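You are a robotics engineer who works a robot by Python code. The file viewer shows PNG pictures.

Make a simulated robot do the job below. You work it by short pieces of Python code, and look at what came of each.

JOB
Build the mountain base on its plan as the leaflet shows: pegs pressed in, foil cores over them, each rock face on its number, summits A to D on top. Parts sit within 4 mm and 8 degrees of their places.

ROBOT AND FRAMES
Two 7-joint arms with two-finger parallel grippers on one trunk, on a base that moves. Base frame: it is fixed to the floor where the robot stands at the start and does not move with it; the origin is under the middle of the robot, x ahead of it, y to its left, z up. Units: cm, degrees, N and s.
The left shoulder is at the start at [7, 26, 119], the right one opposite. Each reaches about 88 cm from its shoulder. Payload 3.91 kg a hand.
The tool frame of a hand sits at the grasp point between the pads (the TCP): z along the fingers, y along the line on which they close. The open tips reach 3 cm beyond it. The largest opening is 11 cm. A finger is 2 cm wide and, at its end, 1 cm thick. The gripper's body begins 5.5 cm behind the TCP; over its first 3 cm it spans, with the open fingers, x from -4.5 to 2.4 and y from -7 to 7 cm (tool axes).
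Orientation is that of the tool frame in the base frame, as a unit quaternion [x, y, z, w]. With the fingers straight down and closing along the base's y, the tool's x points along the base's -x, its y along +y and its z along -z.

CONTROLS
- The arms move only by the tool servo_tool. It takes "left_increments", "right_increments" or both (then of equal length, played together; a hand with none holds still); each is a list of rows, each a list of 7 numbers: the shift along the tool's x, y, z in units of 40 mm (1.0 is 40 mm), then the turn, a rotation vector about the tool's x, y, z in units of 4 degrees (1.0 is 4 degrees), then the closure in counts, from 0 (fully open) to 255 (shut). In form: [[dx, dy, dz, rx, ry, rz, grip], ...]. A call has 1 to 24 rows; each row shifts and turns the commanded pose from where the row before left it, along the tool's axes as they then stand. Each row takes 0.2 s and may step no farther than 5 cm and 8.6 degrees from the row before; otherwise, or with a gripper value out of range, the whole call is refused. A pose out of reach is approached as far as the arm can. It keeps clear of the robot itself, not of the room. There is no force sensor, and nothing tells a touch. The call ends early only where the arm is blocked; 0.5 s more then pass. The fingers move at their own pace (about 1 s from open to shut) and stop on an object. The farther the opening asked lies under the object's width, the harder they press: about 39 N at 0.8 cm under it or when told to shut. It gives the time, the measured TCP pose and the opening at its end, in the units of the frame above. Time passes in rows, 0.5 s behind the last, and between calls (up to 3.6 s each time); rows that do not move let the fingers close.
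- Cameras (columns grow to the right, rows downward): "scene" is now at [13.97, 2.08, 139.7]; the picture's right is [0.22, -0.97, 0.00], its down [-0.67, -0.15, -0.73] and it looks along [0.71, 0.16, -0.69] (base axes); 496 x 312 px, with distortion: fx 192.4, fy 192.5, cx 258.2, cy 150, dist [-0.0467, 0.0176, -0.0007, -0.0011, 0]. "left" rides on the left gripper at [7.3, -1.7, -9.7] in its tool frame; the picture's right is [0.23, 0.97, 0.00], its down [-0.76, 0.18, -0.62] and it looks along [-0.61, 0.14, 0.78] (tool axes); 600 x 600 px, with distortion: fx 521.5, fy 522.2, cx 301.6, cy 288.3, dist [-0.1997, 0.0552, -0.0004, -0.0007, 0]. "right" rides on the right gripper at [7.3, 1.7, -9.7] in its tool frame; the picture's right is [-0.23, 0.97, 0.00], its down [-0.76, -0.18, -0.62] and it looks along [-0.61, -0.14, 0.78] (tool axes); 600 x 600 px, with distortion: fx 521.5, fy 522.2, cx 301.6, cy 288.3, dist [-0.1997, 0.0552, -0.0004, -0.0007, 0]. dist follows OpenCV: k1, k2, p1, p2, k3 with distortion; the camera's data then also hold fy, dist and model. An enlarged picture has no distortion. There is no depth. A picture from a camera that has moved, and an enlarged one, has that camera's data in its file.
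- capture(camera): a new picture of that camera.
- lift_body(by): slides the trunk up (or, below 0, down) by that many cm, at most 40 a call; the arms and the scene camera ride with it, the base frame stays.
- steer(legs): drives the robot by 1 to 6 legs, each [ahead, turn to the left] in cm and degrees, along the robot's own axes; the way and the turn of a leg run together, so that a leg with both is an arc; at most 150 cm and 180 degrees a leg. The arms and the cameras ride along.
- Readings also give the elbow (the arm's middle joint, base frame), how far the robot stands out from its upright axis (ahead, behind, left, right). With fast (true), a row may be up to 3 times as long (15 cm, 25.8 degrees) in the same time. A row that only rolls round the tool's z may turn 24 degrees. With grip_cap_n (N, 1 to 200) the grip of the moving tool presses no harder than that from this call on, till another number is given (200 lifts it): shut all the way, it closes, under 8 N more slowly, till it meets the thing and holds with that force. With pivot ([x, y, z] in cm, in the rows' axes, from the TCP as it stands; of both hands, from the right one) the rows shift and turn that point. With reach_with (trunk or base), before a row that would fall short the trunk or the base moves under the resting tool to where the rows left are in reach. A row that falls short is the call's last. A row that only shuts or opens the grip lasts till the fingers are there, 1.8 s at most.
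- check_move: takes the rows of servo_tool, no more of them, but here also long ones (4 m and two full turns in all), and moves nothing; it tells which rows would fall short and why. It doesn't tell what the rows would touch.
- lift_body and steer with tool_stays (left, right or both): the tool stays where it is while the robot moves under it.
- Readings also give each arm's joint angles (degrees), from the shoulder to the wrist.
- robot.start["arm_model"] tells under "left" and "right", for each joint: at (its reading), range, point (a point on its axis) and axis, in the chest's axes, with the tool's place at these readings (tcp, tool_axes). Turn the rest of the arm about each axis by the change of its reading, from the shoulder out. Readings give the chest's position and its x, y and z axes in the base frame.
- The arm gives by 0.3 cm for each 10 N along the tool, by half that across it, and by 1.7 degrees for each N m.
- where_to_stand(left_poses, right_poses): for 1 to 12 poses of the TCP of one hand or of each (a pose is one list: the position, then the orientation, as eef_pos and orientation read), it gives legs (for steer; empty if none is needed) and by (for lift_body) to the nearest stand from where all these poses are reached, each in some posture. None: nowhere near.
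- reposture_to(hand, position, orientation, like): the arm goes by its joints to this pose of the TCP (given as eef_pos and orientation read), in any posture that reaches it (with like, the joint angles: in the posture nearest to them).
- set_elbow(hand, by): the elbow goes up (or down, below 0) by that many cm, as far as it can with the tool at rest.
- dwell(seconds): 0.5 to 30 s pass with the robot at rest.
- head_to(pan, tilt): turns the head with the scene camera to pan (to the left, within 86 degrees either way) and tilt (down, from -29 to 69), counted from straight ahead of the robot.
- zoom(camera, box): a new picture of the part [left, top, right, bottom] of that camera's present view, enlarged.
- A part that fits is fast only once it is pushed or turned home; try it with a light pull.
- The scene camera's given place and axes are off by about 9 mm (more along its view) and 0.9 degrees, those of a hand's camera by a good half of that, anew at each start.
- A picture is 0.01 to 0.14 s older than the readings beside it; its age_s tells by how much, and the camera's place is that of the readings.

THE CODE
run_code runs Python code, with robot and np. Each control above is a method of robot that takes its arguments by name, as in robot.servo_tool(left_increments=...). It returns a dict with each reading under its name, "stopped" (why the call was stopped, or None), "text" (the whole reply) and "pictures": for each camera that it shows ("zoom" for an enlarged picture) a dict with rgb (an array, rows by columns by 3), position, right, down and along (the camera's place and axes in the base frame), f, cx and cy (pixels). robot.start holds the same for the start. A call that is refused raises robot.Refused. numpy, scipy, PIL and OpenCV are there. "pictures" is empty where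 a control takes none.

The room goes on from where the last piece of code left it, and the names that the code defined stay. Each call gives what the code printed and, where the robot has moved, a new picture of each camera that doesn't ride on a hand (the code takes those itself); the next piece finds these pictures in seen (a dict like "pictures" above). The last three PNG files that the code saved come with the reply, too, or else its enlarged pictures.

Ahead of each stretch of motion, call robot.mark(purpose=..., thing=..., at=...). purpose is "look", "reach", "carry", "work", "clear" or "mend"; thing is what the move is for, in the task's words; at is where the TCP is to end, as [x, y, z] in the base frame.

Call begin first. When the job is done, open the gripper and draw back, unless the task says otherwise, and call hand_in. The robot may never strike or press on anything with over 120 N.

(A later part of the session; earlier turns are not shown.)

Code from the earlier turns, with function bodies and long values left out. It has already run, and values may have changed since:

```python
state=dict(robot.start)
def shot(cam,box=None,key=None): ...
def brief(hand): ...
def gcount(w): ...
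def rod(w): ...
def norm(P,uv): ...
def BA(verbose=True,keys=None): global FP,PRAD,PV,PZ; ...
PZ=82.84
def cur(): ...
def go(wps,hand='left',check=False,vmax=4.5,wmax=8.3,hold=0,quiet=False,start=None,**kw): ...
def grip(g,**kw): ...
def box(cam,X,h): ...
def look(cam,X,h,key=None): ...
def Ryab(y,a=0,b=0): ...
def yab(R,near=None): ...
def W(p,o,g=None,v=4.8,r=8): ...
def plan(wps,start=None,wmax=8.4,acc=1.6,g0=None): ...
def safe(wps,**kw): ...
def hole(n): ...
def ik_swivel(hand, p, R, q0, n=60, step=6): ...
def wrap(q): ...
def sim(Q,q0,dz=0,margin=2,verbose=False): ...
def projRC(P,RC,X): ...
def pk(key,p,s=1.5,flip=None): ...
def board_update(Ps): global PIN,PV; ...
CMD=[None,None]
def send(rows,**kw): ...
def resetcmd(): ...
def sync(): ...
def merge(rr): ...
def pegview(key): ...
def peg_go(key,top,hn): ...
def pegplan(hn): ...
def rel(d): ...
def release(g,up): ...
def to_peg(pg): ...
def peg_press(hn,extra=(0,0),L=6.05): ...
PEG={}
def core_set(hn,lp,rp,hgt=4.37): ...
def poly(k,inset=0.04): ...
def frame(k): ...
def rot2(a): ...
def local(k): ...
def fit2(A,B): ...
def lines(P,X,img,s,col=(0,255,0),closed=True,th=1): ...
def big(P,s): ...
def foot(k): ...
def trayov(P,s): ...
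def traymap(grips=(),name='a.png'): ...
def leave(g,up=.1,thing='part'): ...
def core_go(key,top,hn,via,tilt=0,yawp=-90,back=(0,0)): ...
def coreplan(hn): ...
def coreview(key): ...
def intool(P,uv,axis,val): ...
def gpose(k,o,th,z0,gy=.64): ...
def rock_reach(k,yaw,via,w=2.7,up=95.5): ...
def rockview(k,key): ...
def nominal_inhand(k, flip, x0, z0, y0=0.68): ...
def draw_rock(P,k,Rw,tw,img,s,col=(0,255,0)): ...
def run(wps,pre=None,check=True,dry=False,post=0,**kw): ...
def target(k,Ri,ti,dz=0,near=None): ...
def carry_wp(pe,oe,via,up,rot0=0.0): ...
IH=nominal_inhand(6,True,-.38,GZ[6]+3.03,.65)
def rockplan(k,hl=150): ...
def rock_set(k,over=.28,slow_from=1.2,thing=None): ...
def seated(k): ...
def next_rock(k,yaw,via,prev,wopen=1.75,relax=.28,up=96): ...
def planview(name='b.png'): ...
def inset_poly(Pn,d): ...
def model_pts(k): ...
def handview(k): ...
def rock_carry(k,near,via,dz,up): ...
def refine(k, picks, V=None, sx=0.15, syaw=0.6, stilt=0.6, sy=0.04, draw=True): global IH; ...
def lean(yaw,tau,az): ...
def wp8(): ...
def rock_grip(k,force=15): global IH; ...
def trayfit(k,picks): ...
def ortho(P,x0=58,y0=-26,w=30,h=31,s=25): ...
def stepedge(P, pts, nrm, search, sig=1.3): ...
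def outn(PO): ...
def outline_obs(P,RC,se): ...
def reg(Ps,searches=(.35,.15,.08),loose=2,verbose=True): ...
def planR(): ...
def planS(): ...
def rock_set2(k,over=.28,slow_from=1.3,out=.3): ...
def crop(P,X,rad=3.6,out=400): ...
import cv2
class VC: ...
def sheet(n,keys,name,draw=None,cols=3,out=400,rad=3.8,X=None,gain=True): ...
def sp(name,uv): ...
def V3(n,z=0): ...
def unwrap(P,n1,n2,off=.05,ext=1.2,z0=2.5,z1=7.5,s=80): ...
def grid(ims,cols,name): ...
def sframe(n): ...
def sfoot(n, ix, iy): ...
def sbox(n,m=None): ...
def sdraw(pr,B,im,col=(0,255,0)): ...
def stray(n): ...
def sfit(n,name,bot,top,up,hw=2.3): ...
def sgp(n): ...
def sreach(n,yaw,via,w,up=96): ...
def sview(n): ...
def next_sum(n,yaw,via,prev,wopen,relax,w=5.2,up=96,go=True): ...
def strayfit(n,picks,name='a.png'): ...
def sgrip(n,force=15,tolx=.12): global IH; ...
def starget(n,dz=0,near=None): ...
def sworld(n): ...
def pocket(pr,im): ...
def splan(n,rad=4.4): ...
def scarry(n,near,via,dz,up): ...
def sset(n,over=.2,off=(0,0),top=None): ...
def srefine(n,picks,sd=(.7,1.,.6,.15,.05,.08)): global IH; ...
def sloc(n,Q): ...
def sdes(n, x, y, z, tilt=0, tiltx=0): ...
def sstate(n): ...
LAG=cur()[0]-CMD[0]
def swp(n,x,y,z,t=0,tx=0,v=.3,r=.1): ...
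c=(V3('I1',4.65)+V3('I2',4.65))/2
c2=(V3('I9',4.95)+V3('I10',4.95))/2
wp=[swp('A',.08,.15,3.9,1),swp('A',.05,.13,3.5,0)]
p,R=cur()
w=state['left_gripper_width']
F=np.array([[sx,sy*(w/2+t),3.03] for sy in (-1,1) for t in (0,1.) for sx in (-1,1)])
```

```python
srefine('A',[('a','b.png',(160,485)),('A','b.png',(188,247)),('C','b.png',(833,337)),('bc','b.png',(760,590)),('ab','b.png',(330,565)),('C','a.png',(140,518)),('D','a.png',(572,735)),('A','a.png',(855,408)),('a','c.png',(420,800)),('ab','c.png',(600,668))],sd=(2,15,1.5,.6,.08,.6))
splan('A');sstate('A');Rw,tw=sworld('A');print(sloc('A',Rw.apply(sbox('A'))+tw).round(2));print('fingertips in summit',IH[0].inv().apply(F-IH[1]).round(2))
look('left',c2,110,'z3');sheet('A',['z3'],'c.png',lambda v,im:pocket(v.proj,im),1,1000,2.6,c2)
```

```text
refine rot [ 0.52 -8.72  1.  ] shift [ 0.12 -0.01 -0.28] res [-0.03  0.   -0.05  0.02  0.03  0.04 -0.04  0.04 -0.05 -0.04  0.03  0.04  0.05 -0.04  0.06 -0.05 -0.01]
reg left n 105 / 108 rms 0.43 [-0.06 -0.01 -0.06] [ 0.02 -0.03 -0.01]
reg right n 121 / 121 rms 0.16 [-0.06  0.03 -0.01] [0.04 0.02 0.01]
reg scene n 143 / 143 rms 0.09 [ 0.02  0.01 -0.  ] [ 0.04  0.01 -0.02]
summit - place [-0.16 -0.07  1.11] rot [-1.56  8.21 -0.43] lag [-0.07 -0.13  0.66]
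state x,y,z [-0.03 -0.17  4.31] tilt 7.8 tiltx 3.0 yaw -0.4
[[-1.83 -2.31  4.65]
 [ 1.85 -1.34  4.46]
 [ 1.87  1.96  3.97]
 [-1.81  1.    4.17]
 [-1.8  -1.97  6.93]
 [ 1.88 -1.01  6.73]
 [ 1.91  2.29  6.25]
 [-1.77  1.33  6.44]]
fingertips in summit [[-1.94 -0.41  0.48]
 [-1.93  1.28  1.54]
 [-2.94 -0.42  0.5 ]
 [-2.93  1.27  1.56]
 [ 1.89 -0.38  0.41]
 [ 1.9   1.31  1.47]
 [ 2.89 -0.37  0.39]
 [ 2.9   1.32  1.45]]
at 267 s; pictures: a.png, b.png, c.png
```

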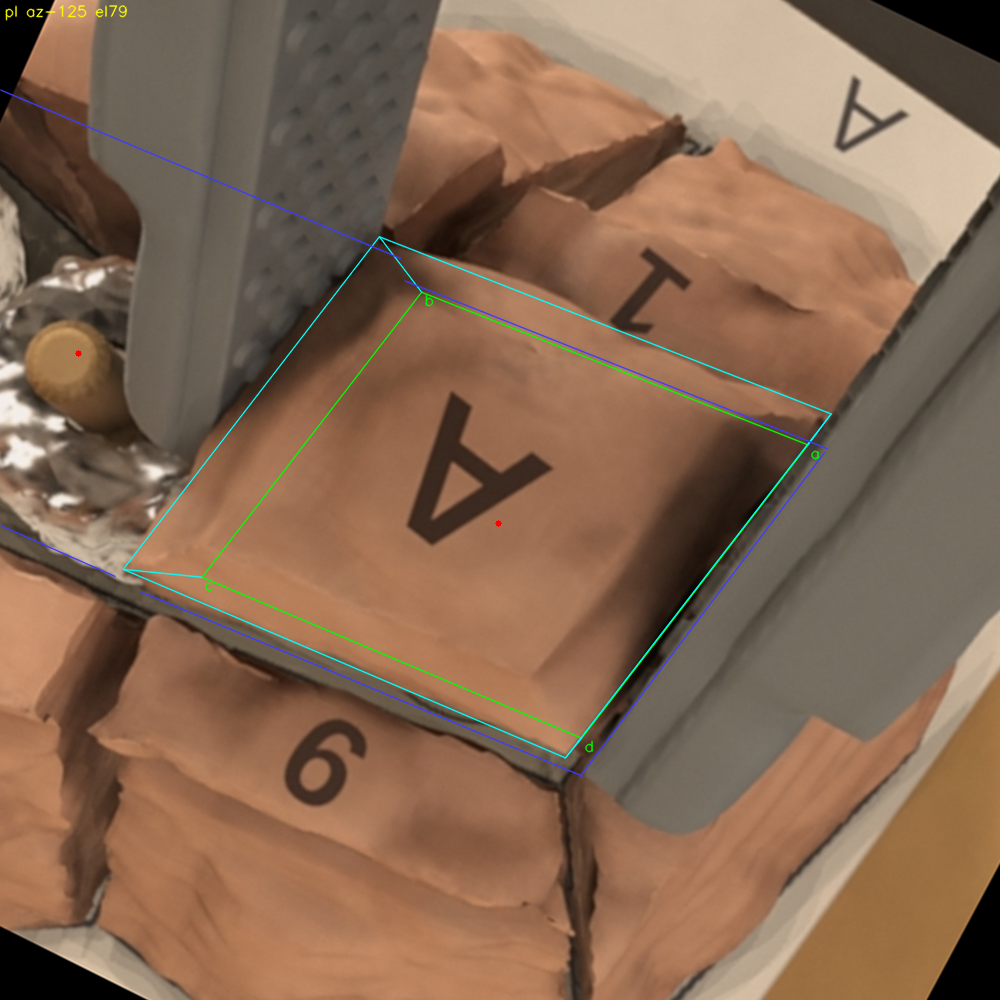

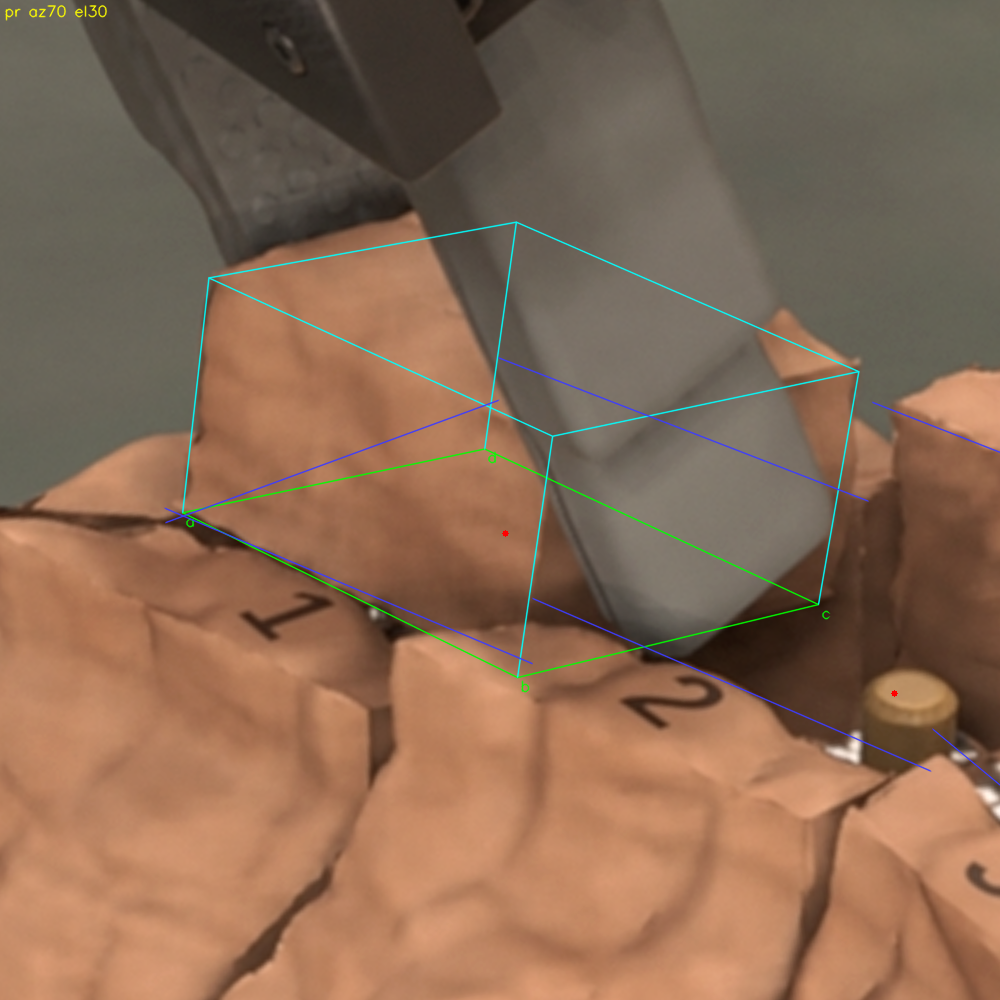

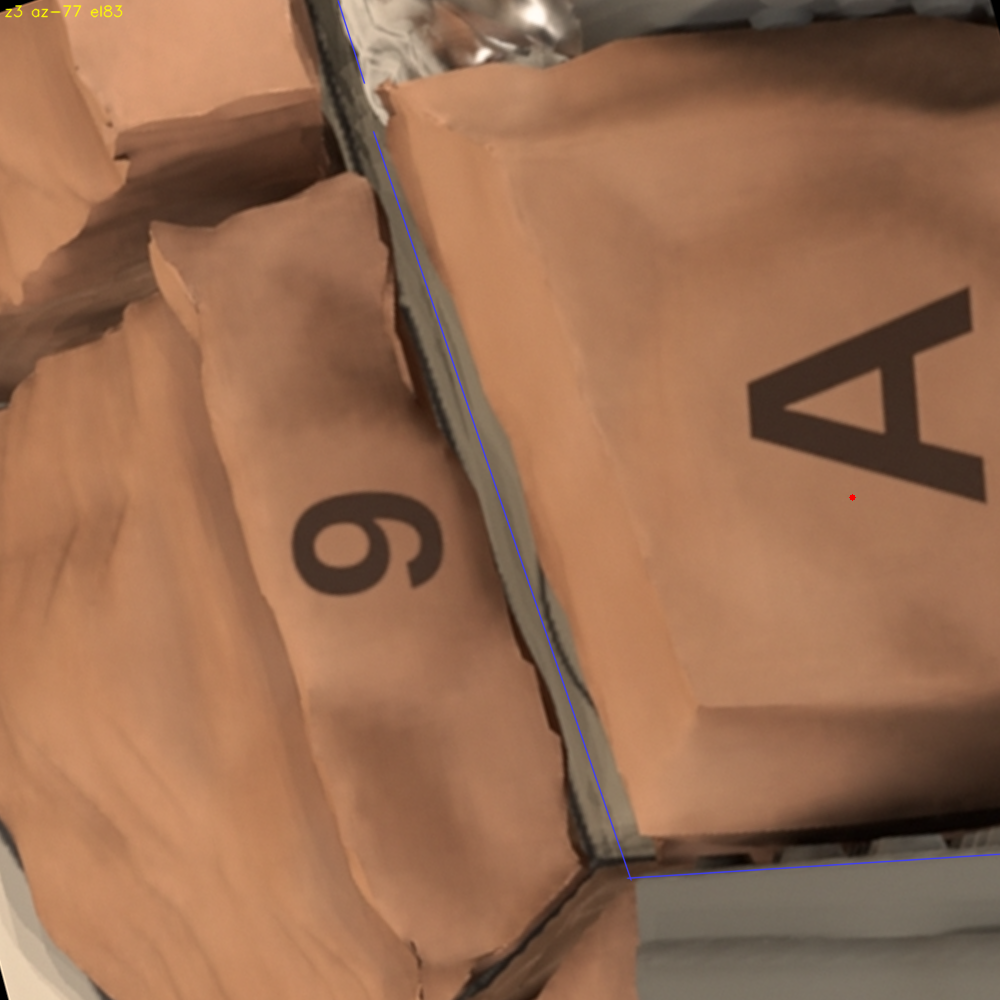

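```python
LAG=np.array([-.03,-.10,.22])
wp=[W(rel([0,0,.6]),yab(CMD[1]),v=.5,r=.1),swp('A',.12,.22,4.68,4.5,v=.3)]
print(yab(sdes('A',.1,.2,4.1,1)[1]))
if run(wp+[swp('A',.1,.2,4.1,1)],dry=True):
    robot.mark(purpose='mend',thing='summit A',at=wp[-1]['p'].tolist());run(wp);splan('A');sstate('A');print('raw lag',(np.array(state['left_eef_pos'])-CMD[0]).round(2))
    look('left',c2,110,'z3');sheet('A',['z3'],'a.png',lambda v,im:pocket(v.proj,im),1,1000,2.6,c2)
```

```text
[-163.193   -0.834   31.217]
5 rows: 8.4 every row is in reach
3 rows 8.4 left p [69.22 -5.11 91.88] yaw,pitch,roll [-163.013   28.088    0.098] w 3.79 q [93.2, -0.6, -132.7, 109.5, -74.3, -22.8, 67.3] stopped None
reg left n 152 / 153 rms 0.35 [-0.05 -0.04  0.07] [0.   0.01 0.01]
reg right n 120 / 120 rms 0.18 [ 0.07  0.05 -0.07] [ 0.01 -0.05  0.06]
reg scene n 146 / 146 rms 0.12 [ 0.02  0.01 -0.  ] [ 0.05  0.02 -0.02]
summit - place [0.27 0.03 1.32] rot [-2.32  3.61  0.1 ] lag [-0.02 -0.09  0.06]
state x,y,z [0.12 0.24 4.52] tilt 4.3 tiltx -0.1 yaw 0.1
raw lag [-0.01 -0.07 -0.01]
at 268 s; pictures: scene, b.png, c.png, a.png
```

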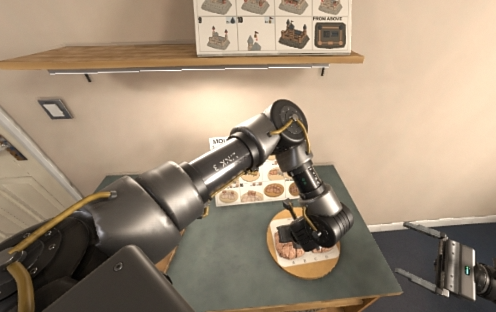

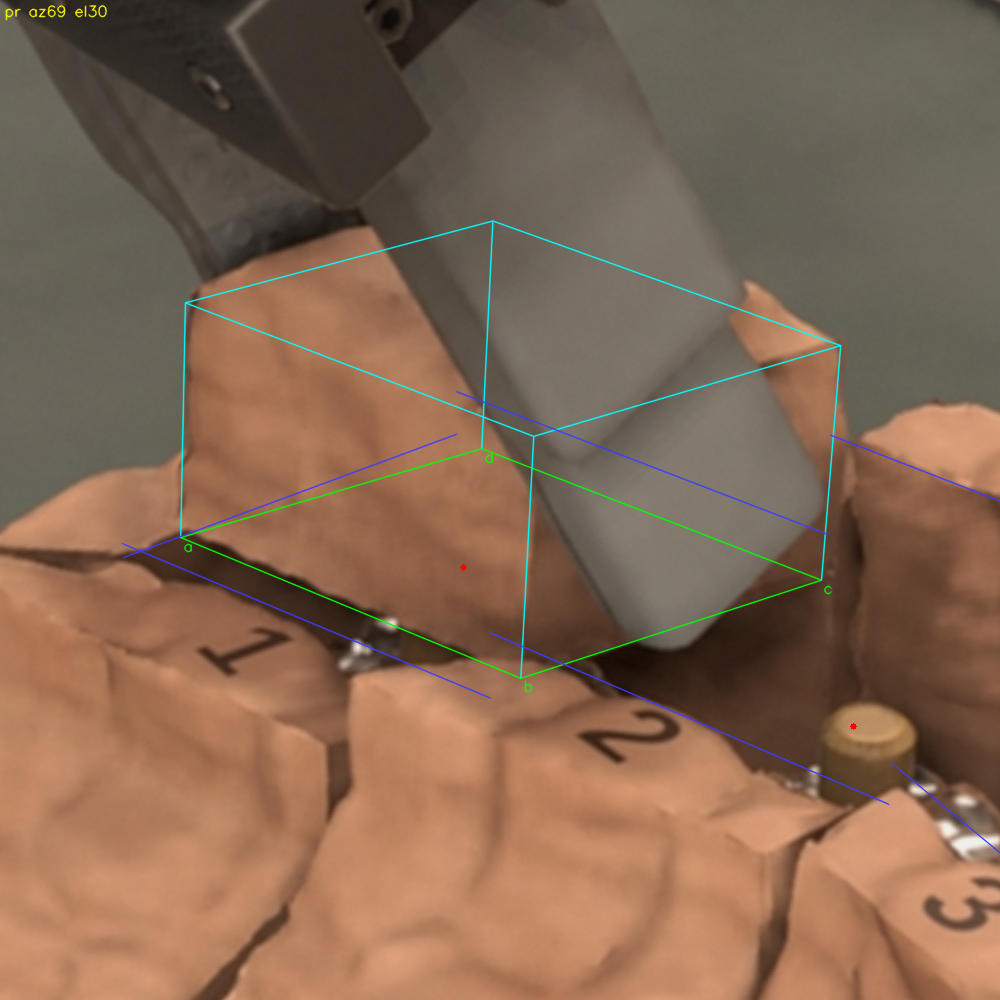

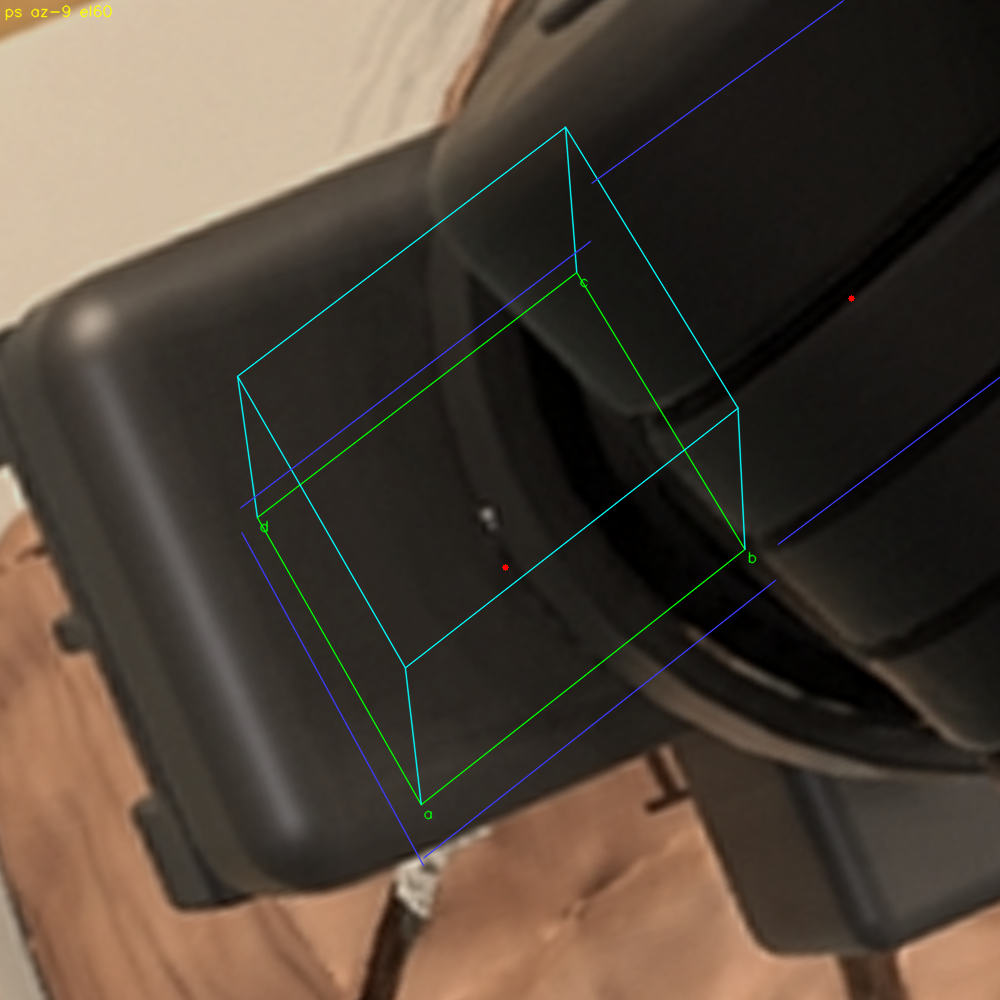

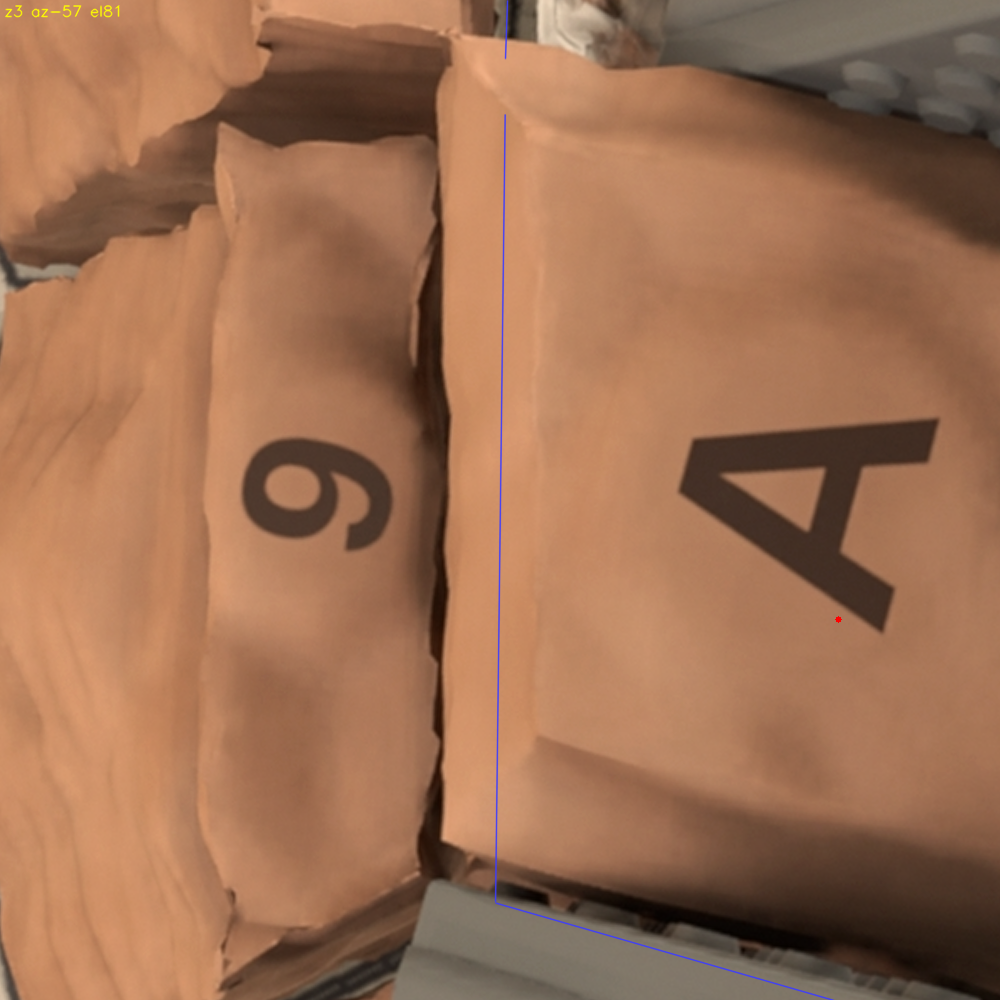

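```python
LAG=np.array([-.02,-.09,.06])
wp=[swp('A',.1,.21,4.25,3,v=.25),swp('A',.08,.12,4.03,2,v=.25)]
robot.mark(purpose='mend',thing='summit A',at=wp[-1]['p'].tolist());run(wp);splan('A');sstate('A');print('raw lag',(np.array(state['left_eef_pos'])-CMD[0]).round(2))
look('left',c2,110,'z3');sheet('A',['z3'],'c.png',lambda v,im:pocket(v.proj,im),1,1000,2.6,c2)
```

```text
3 rows 8.4 left p [68.86 -5.32 91.84] yaw,pitch,roll [-163.081   30.774   -0.474] w 3.79 q [92.4, -3.1, -133.5, 108.7, -76.7, -22.9, 70.1] stopped None
reg left n 159 / 159 rms 0.36 [-0.04 -0.04 -0.12] [0.03 0.03 0.02]
reg right n 113 / 113 rms 0.17 [ 0.02  0.06 -0.01] [-0.06 -0.01 -0.02]
reg scene n 145 / 145 rms 0.1 [ 0.02  0.02 -0.01] [ 0.06  0.   -0.04]
summit - place [ 0.12 -0.08  1.27] rot [-1.07  1.11  0.04] lag [-0.08 -0.16  0.49]
state x,y,z [0.13 0.06 4.47] tilt 1.5 tiltx -0.3 yaw 0.0
raw lag [-0.12 -0.17  0.48]
at 269 s; pictures: scene, a.png, b.png, c.png
```

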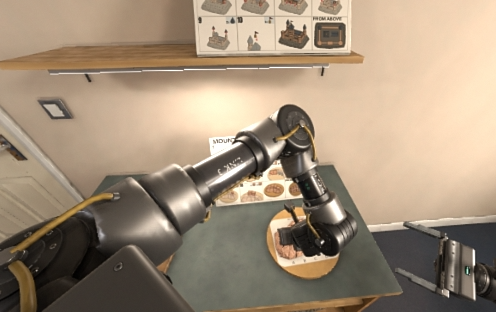

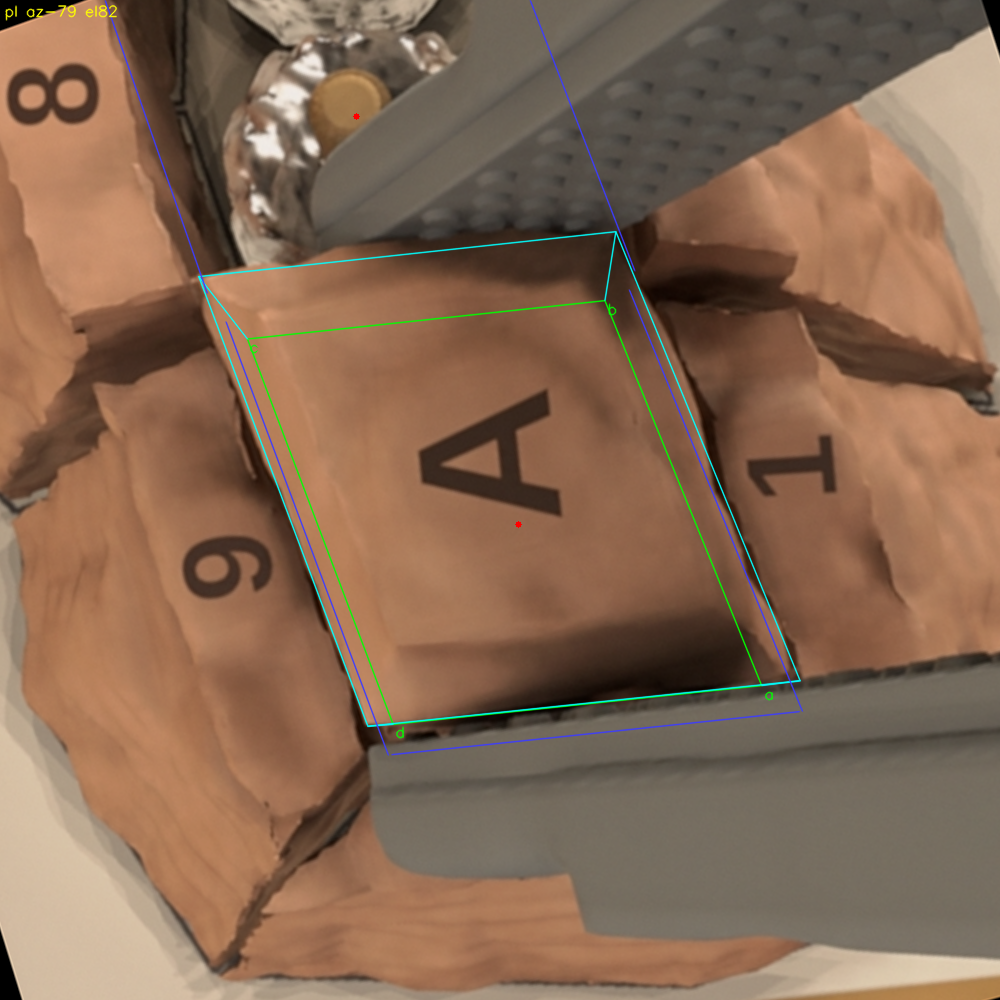

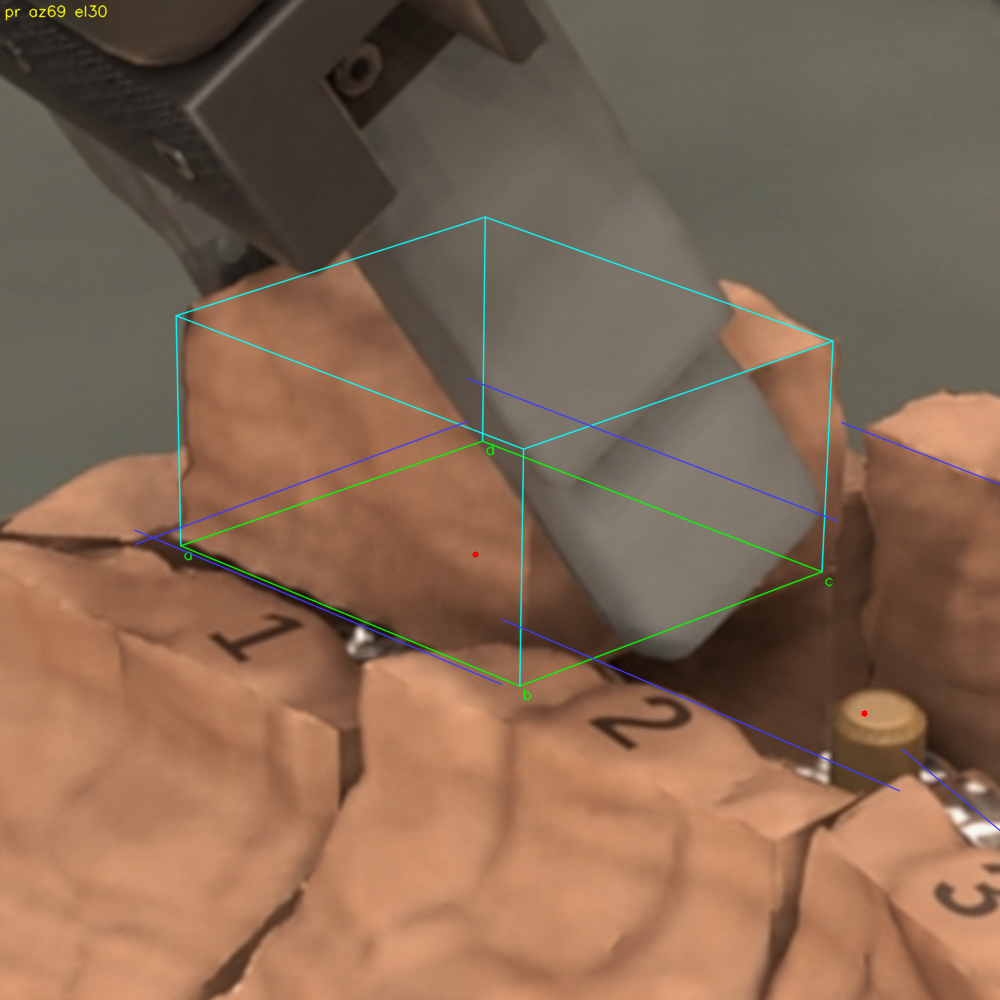

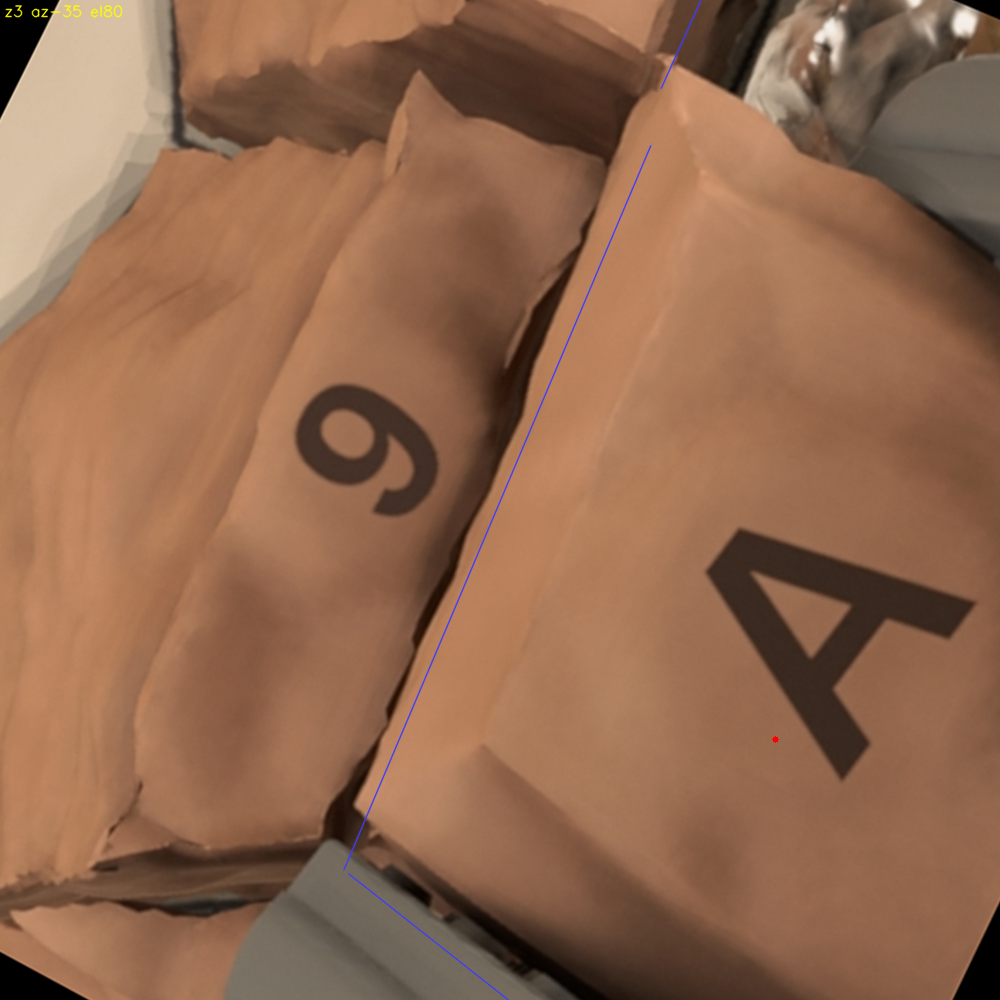

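```python
pe=rel([0,0,2.75]);robot.mark(purpose='mend',thing='summit A',at=pe.tolist());run([W(pe,yab(CMD[1]),v=1.)])
splan('A');sstate('A');print('raw lag',(np.array(state['left_eef_pos'])-CMD[0]).round(2))
X=hole('A')+[0,0,4.3];look('right',X,50,'z1')
def pegdraw(v,im):
    pocket(v.proj,im);t=np.linspace(0,2*np.pi,40)
    for m in 'AB':
        q=v.proj(hole(m)+PEG[m]+np.c_[.4*np.cos(t),.4*np.sin(t),-.1+0*t]);cv2.polylines(im,[(q*16).astype(np.int32)],True,(0,255,0),1,cv2.LINE_AA,4)
sheet('A',['z1','rA'],'c.png',pegdraw,2,700,2.8,X)
```

```text
3 rows 8.4 left p [68.92 -5.22 94.17] yaw,pitch,roll [-163.212   30.669   -0.527] w 3.79 q [98.0, -4.4, -134.8, 112.7, -74.1, -19.2, 72.3] stopped None
reg left n 199 / 202 rms 0.37 [-0.04  0.02 -0.04] [-0.05  0.02  0.03]
reg right n 124 / 124 rms 0.16 [-0.02  0.07 -0.04] [-0.03 -0.04 -0.02]
reg scene n 142 / 142 rms 0.11 [ 0.02  0.01 -0.01] [ 0.05  0.   -0.03]
summit - place [ 0.06 -0.01  3.66] rot [-0.98  1.36  0.08] lag [-0.12 -0.1   0.14]
state x,y,z [0.04 0.05 6.86] tilt 1.7 tiltx -0.1 yaw 0.1
raw lag [-0.06 -0.07  0.06]
at 270 s; pictures: scene, a.png, b.png, c.png
```

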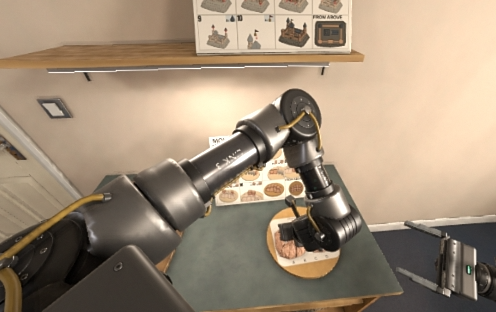

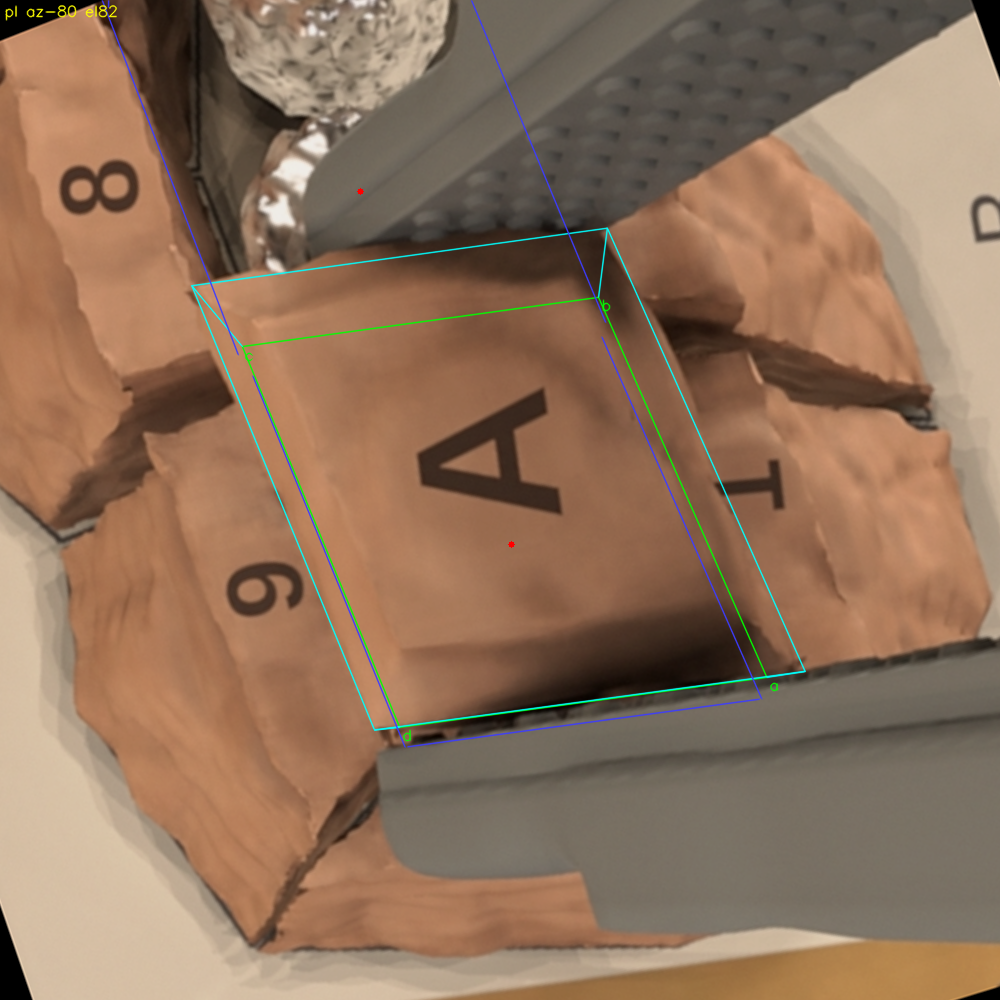

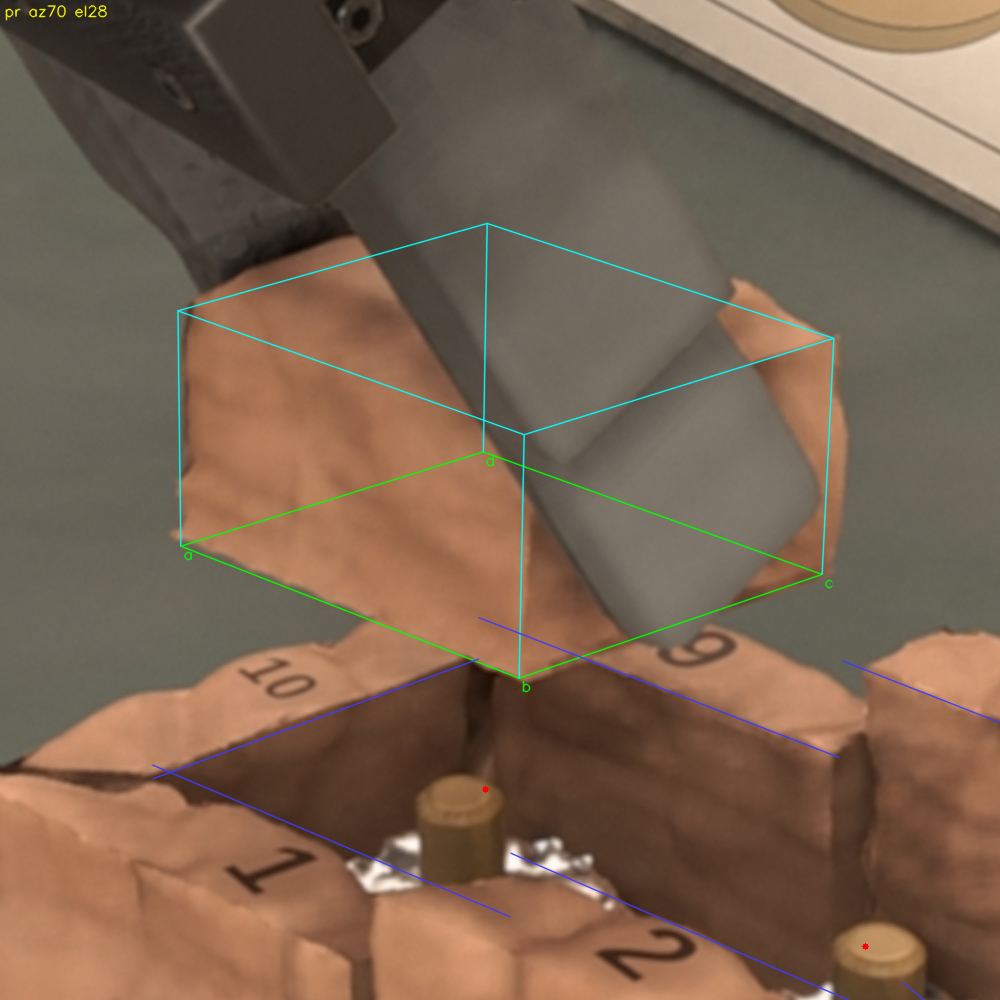

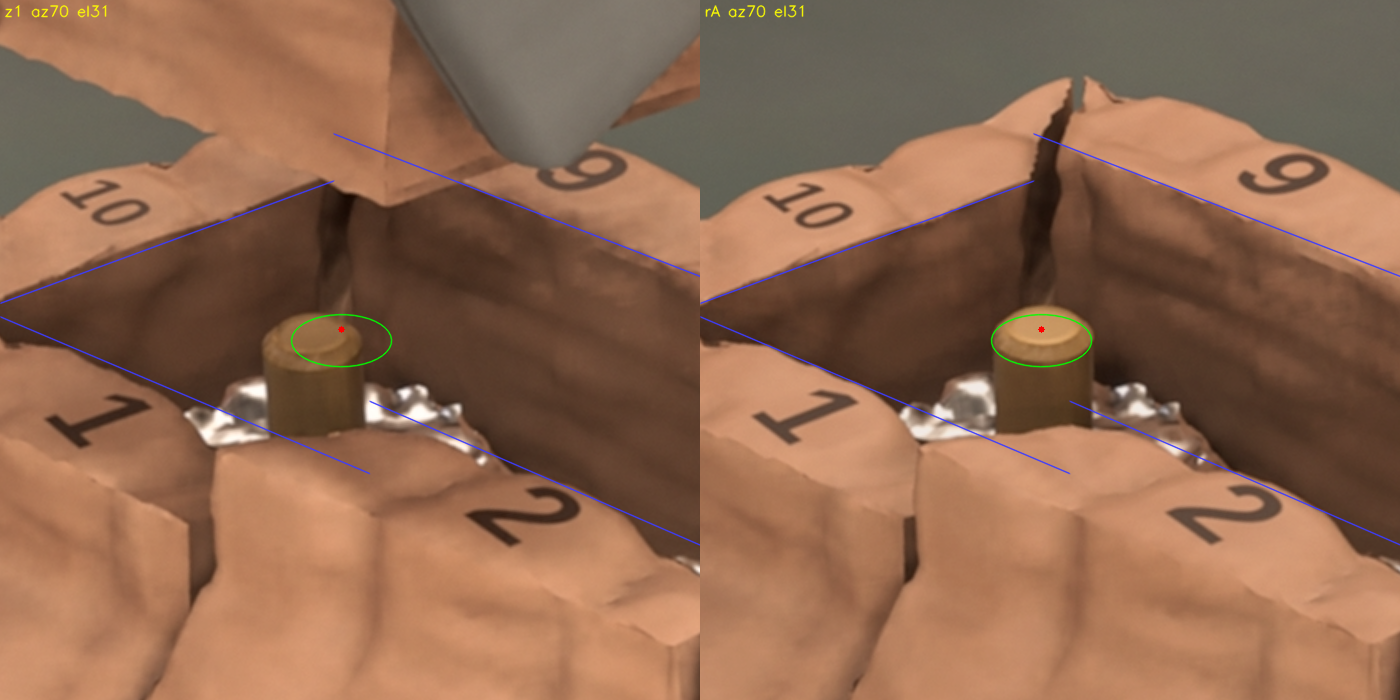

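```python
LAG=np.array([-.09,-.085,.10])
wp=[swp('A',.05,-.15,5.3,6,v=.6),swp('A',.05,-.15,4.78,6,v=.3,r=.03),swp('A',.05,.16,4.74,5,v=.16,r=.03),swp('A',.05,.16,4.50,0,v=.12,r=.03),swp('A',-.09,-.23,4.46,0,v=.14,r=.03),swp('A',-.09,-.23,4.15,0,v=.15)]
if run(wp,dry=True):
    robot.mark(purpose='mend',thing='summit A',at=wp[-1]['p'].tolist());run(wp);splan('A');sstate('A');print('raw lag',(np.array(state['left_eef_pos'])-CMD[0]).round(2))
```

```text
15 rows: 8.4 every row is in reach
15 rows 8.4 left p [68.65 -5.44 91.45] yaw,pitch,roll [-163.627   32.453   -1.351] w 3.79 q [93.6, -6.9, -136.8, 108.7, -75.4, -21.2, 73.1] stopped None
reg left n 152 / 153 rms 0.35 [-0.05  0.05 -0.  ] [-0.07  0.04 -0.01]
reg right n 123 / 123 rms 0.15 [-0.02  0.02 -0.08] [-0.02 -0.03 -0.02]
reg scene n 110 / 110 rms 0.12 [ 0.03  0.   -0.01] [ 0.05  0.   -0.03]
summit - place [-0.13 -0.09  0.95] rot [ 0.1  -0.16  0.08] lag [ 0.01 -0.14  0.09]
state x,y,z [ 0.01 -0.16  4.15] tilt -0.2 tiltx -0.0 yaw 0.1
raw lag [ 0.09 -0.18  0.05]
at 273 s; pictures: scene, a.png, b.png, c.png
```

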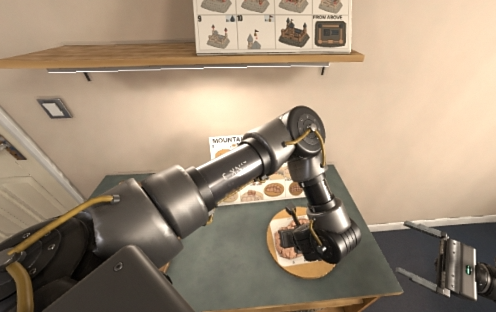

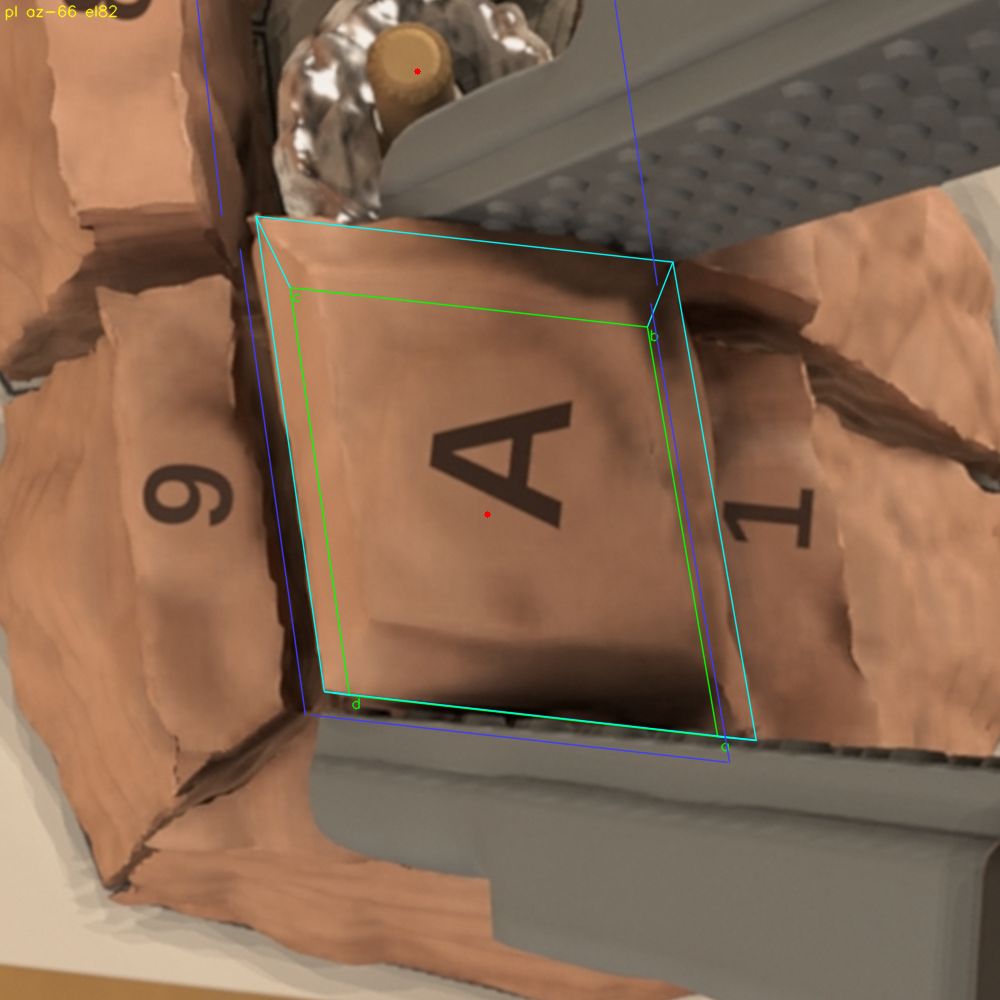

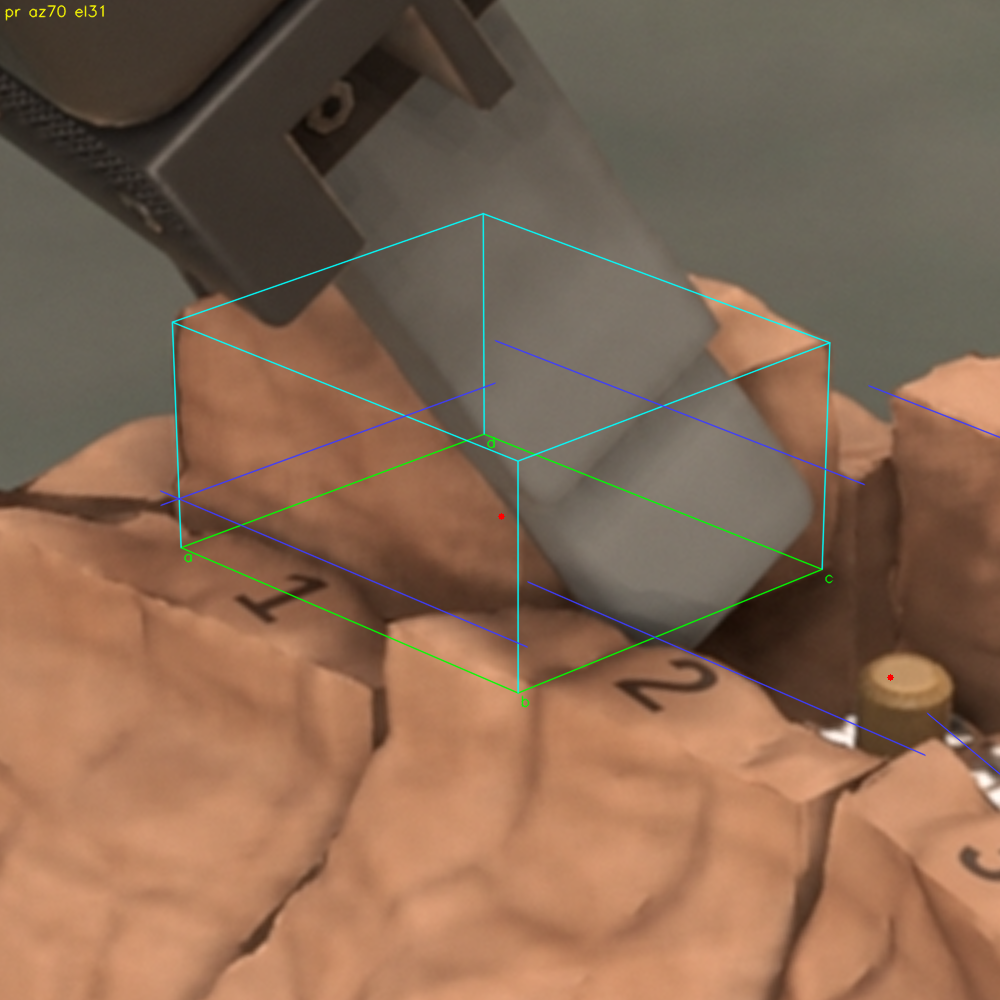

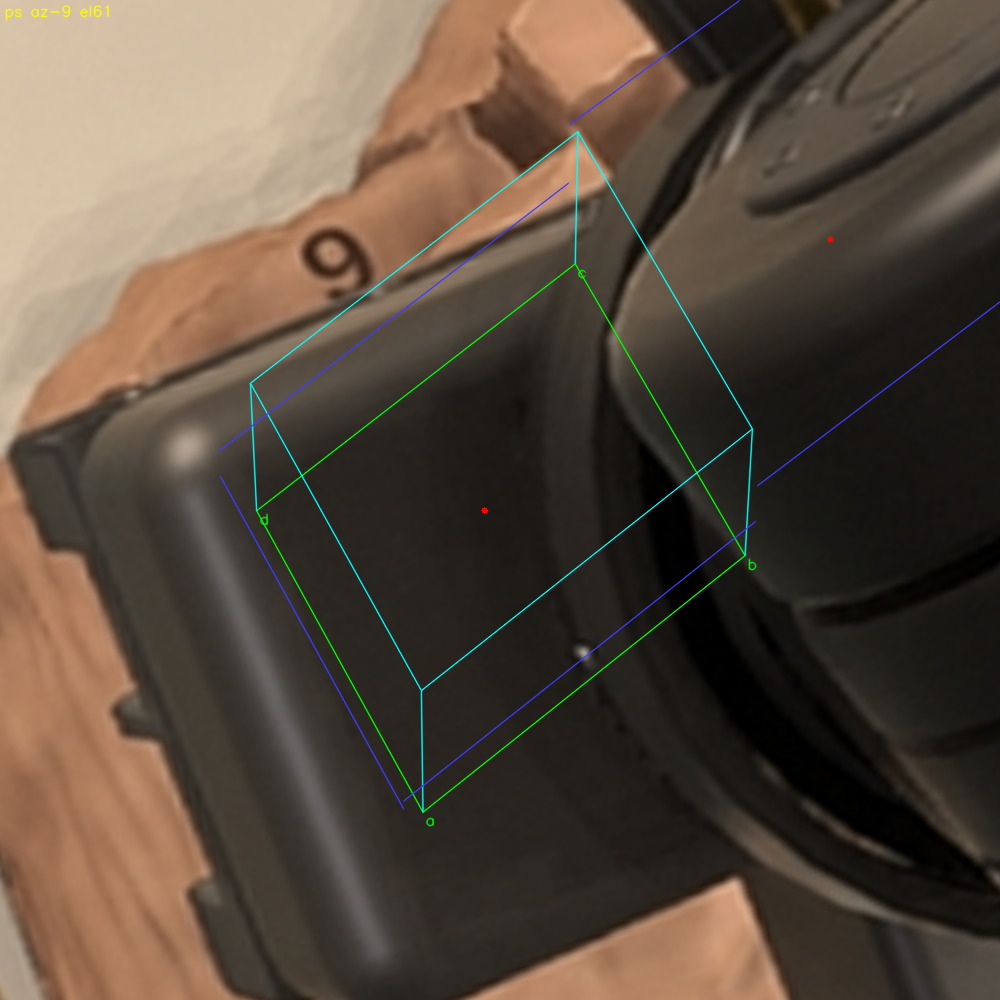

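```python
LAG=np.array([.04,-.16,.08])
w_=swp('A',.0,.05,4.14,0,v=.15)
robot.mark(purpose='carry',thing='summit A',at=w_['p'].tolist());run([w_])
robot.mark(purpose='clear',thing='summit A',at=CMD[0].tolist());send([[0,0,0,0,0,0,gcount(4.35)]]);brief('left')
def placed_view(n,z,rad=4.4,keys=('pl','pr','ps')):
    o,th=sframe(n);B=np.c_[sbox(n)[:,:2]@rot2(th).T+o,sbox(n)[:,2]+PZ+z];c=np.r_[o,PZ+5]
    reg([shot('left',[0,0,330,330]),shot('left',[270,0,600,330]),shot('left')]) if 'pl' in keys else None
    if 'pl' in keys: look('left',c,175,'pl')
    reg(planR());look('right',c,85,'pr');reg(planS());look('scene',c,21,'ps')
    def dr(v,im): sdraw(v.proj,B,im)
    for k,nm in (('pl','a.png'),('pr','b.png'),('ps','c.png')):
        if k in keys: sheet(n,[k],nm,dr,1,1000,rad,c)
placed_view('A',3.2)
```

```text
2 rows 8.4 left p [68.67 -5.26 91.45] yaw,pitch,roll [-163.585   32.546   -1.204] w 3.79 q [93.6, -6.7, -136.8, 108.8, -75.3, -21.4, 73.0] stopped None
left p [68.71 -5.24 91.49] yaw,pitch,roll [-163.585   32.546   -1.204] w 4.84 q [93.6, -6.6, -136.8, 108.8, -75.3, -21.4, 72.9] stopped None
reg left n 124 / 124 rms 0.3 [-0.06 -0.03 -0.05] [0.01 0.01 0.03]
reg right n 123 / 123 rms 0.15 [ 0.02  0.04 -0.11] [-0.01 -0.03 -0.01]
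reg scene n 121 / 121 rms 0.14 [0.02 0.01 0.  ] [ 0.05  0.   -0.04]
at 276 s; pictures: scene, a.png, b.png, c.png
```

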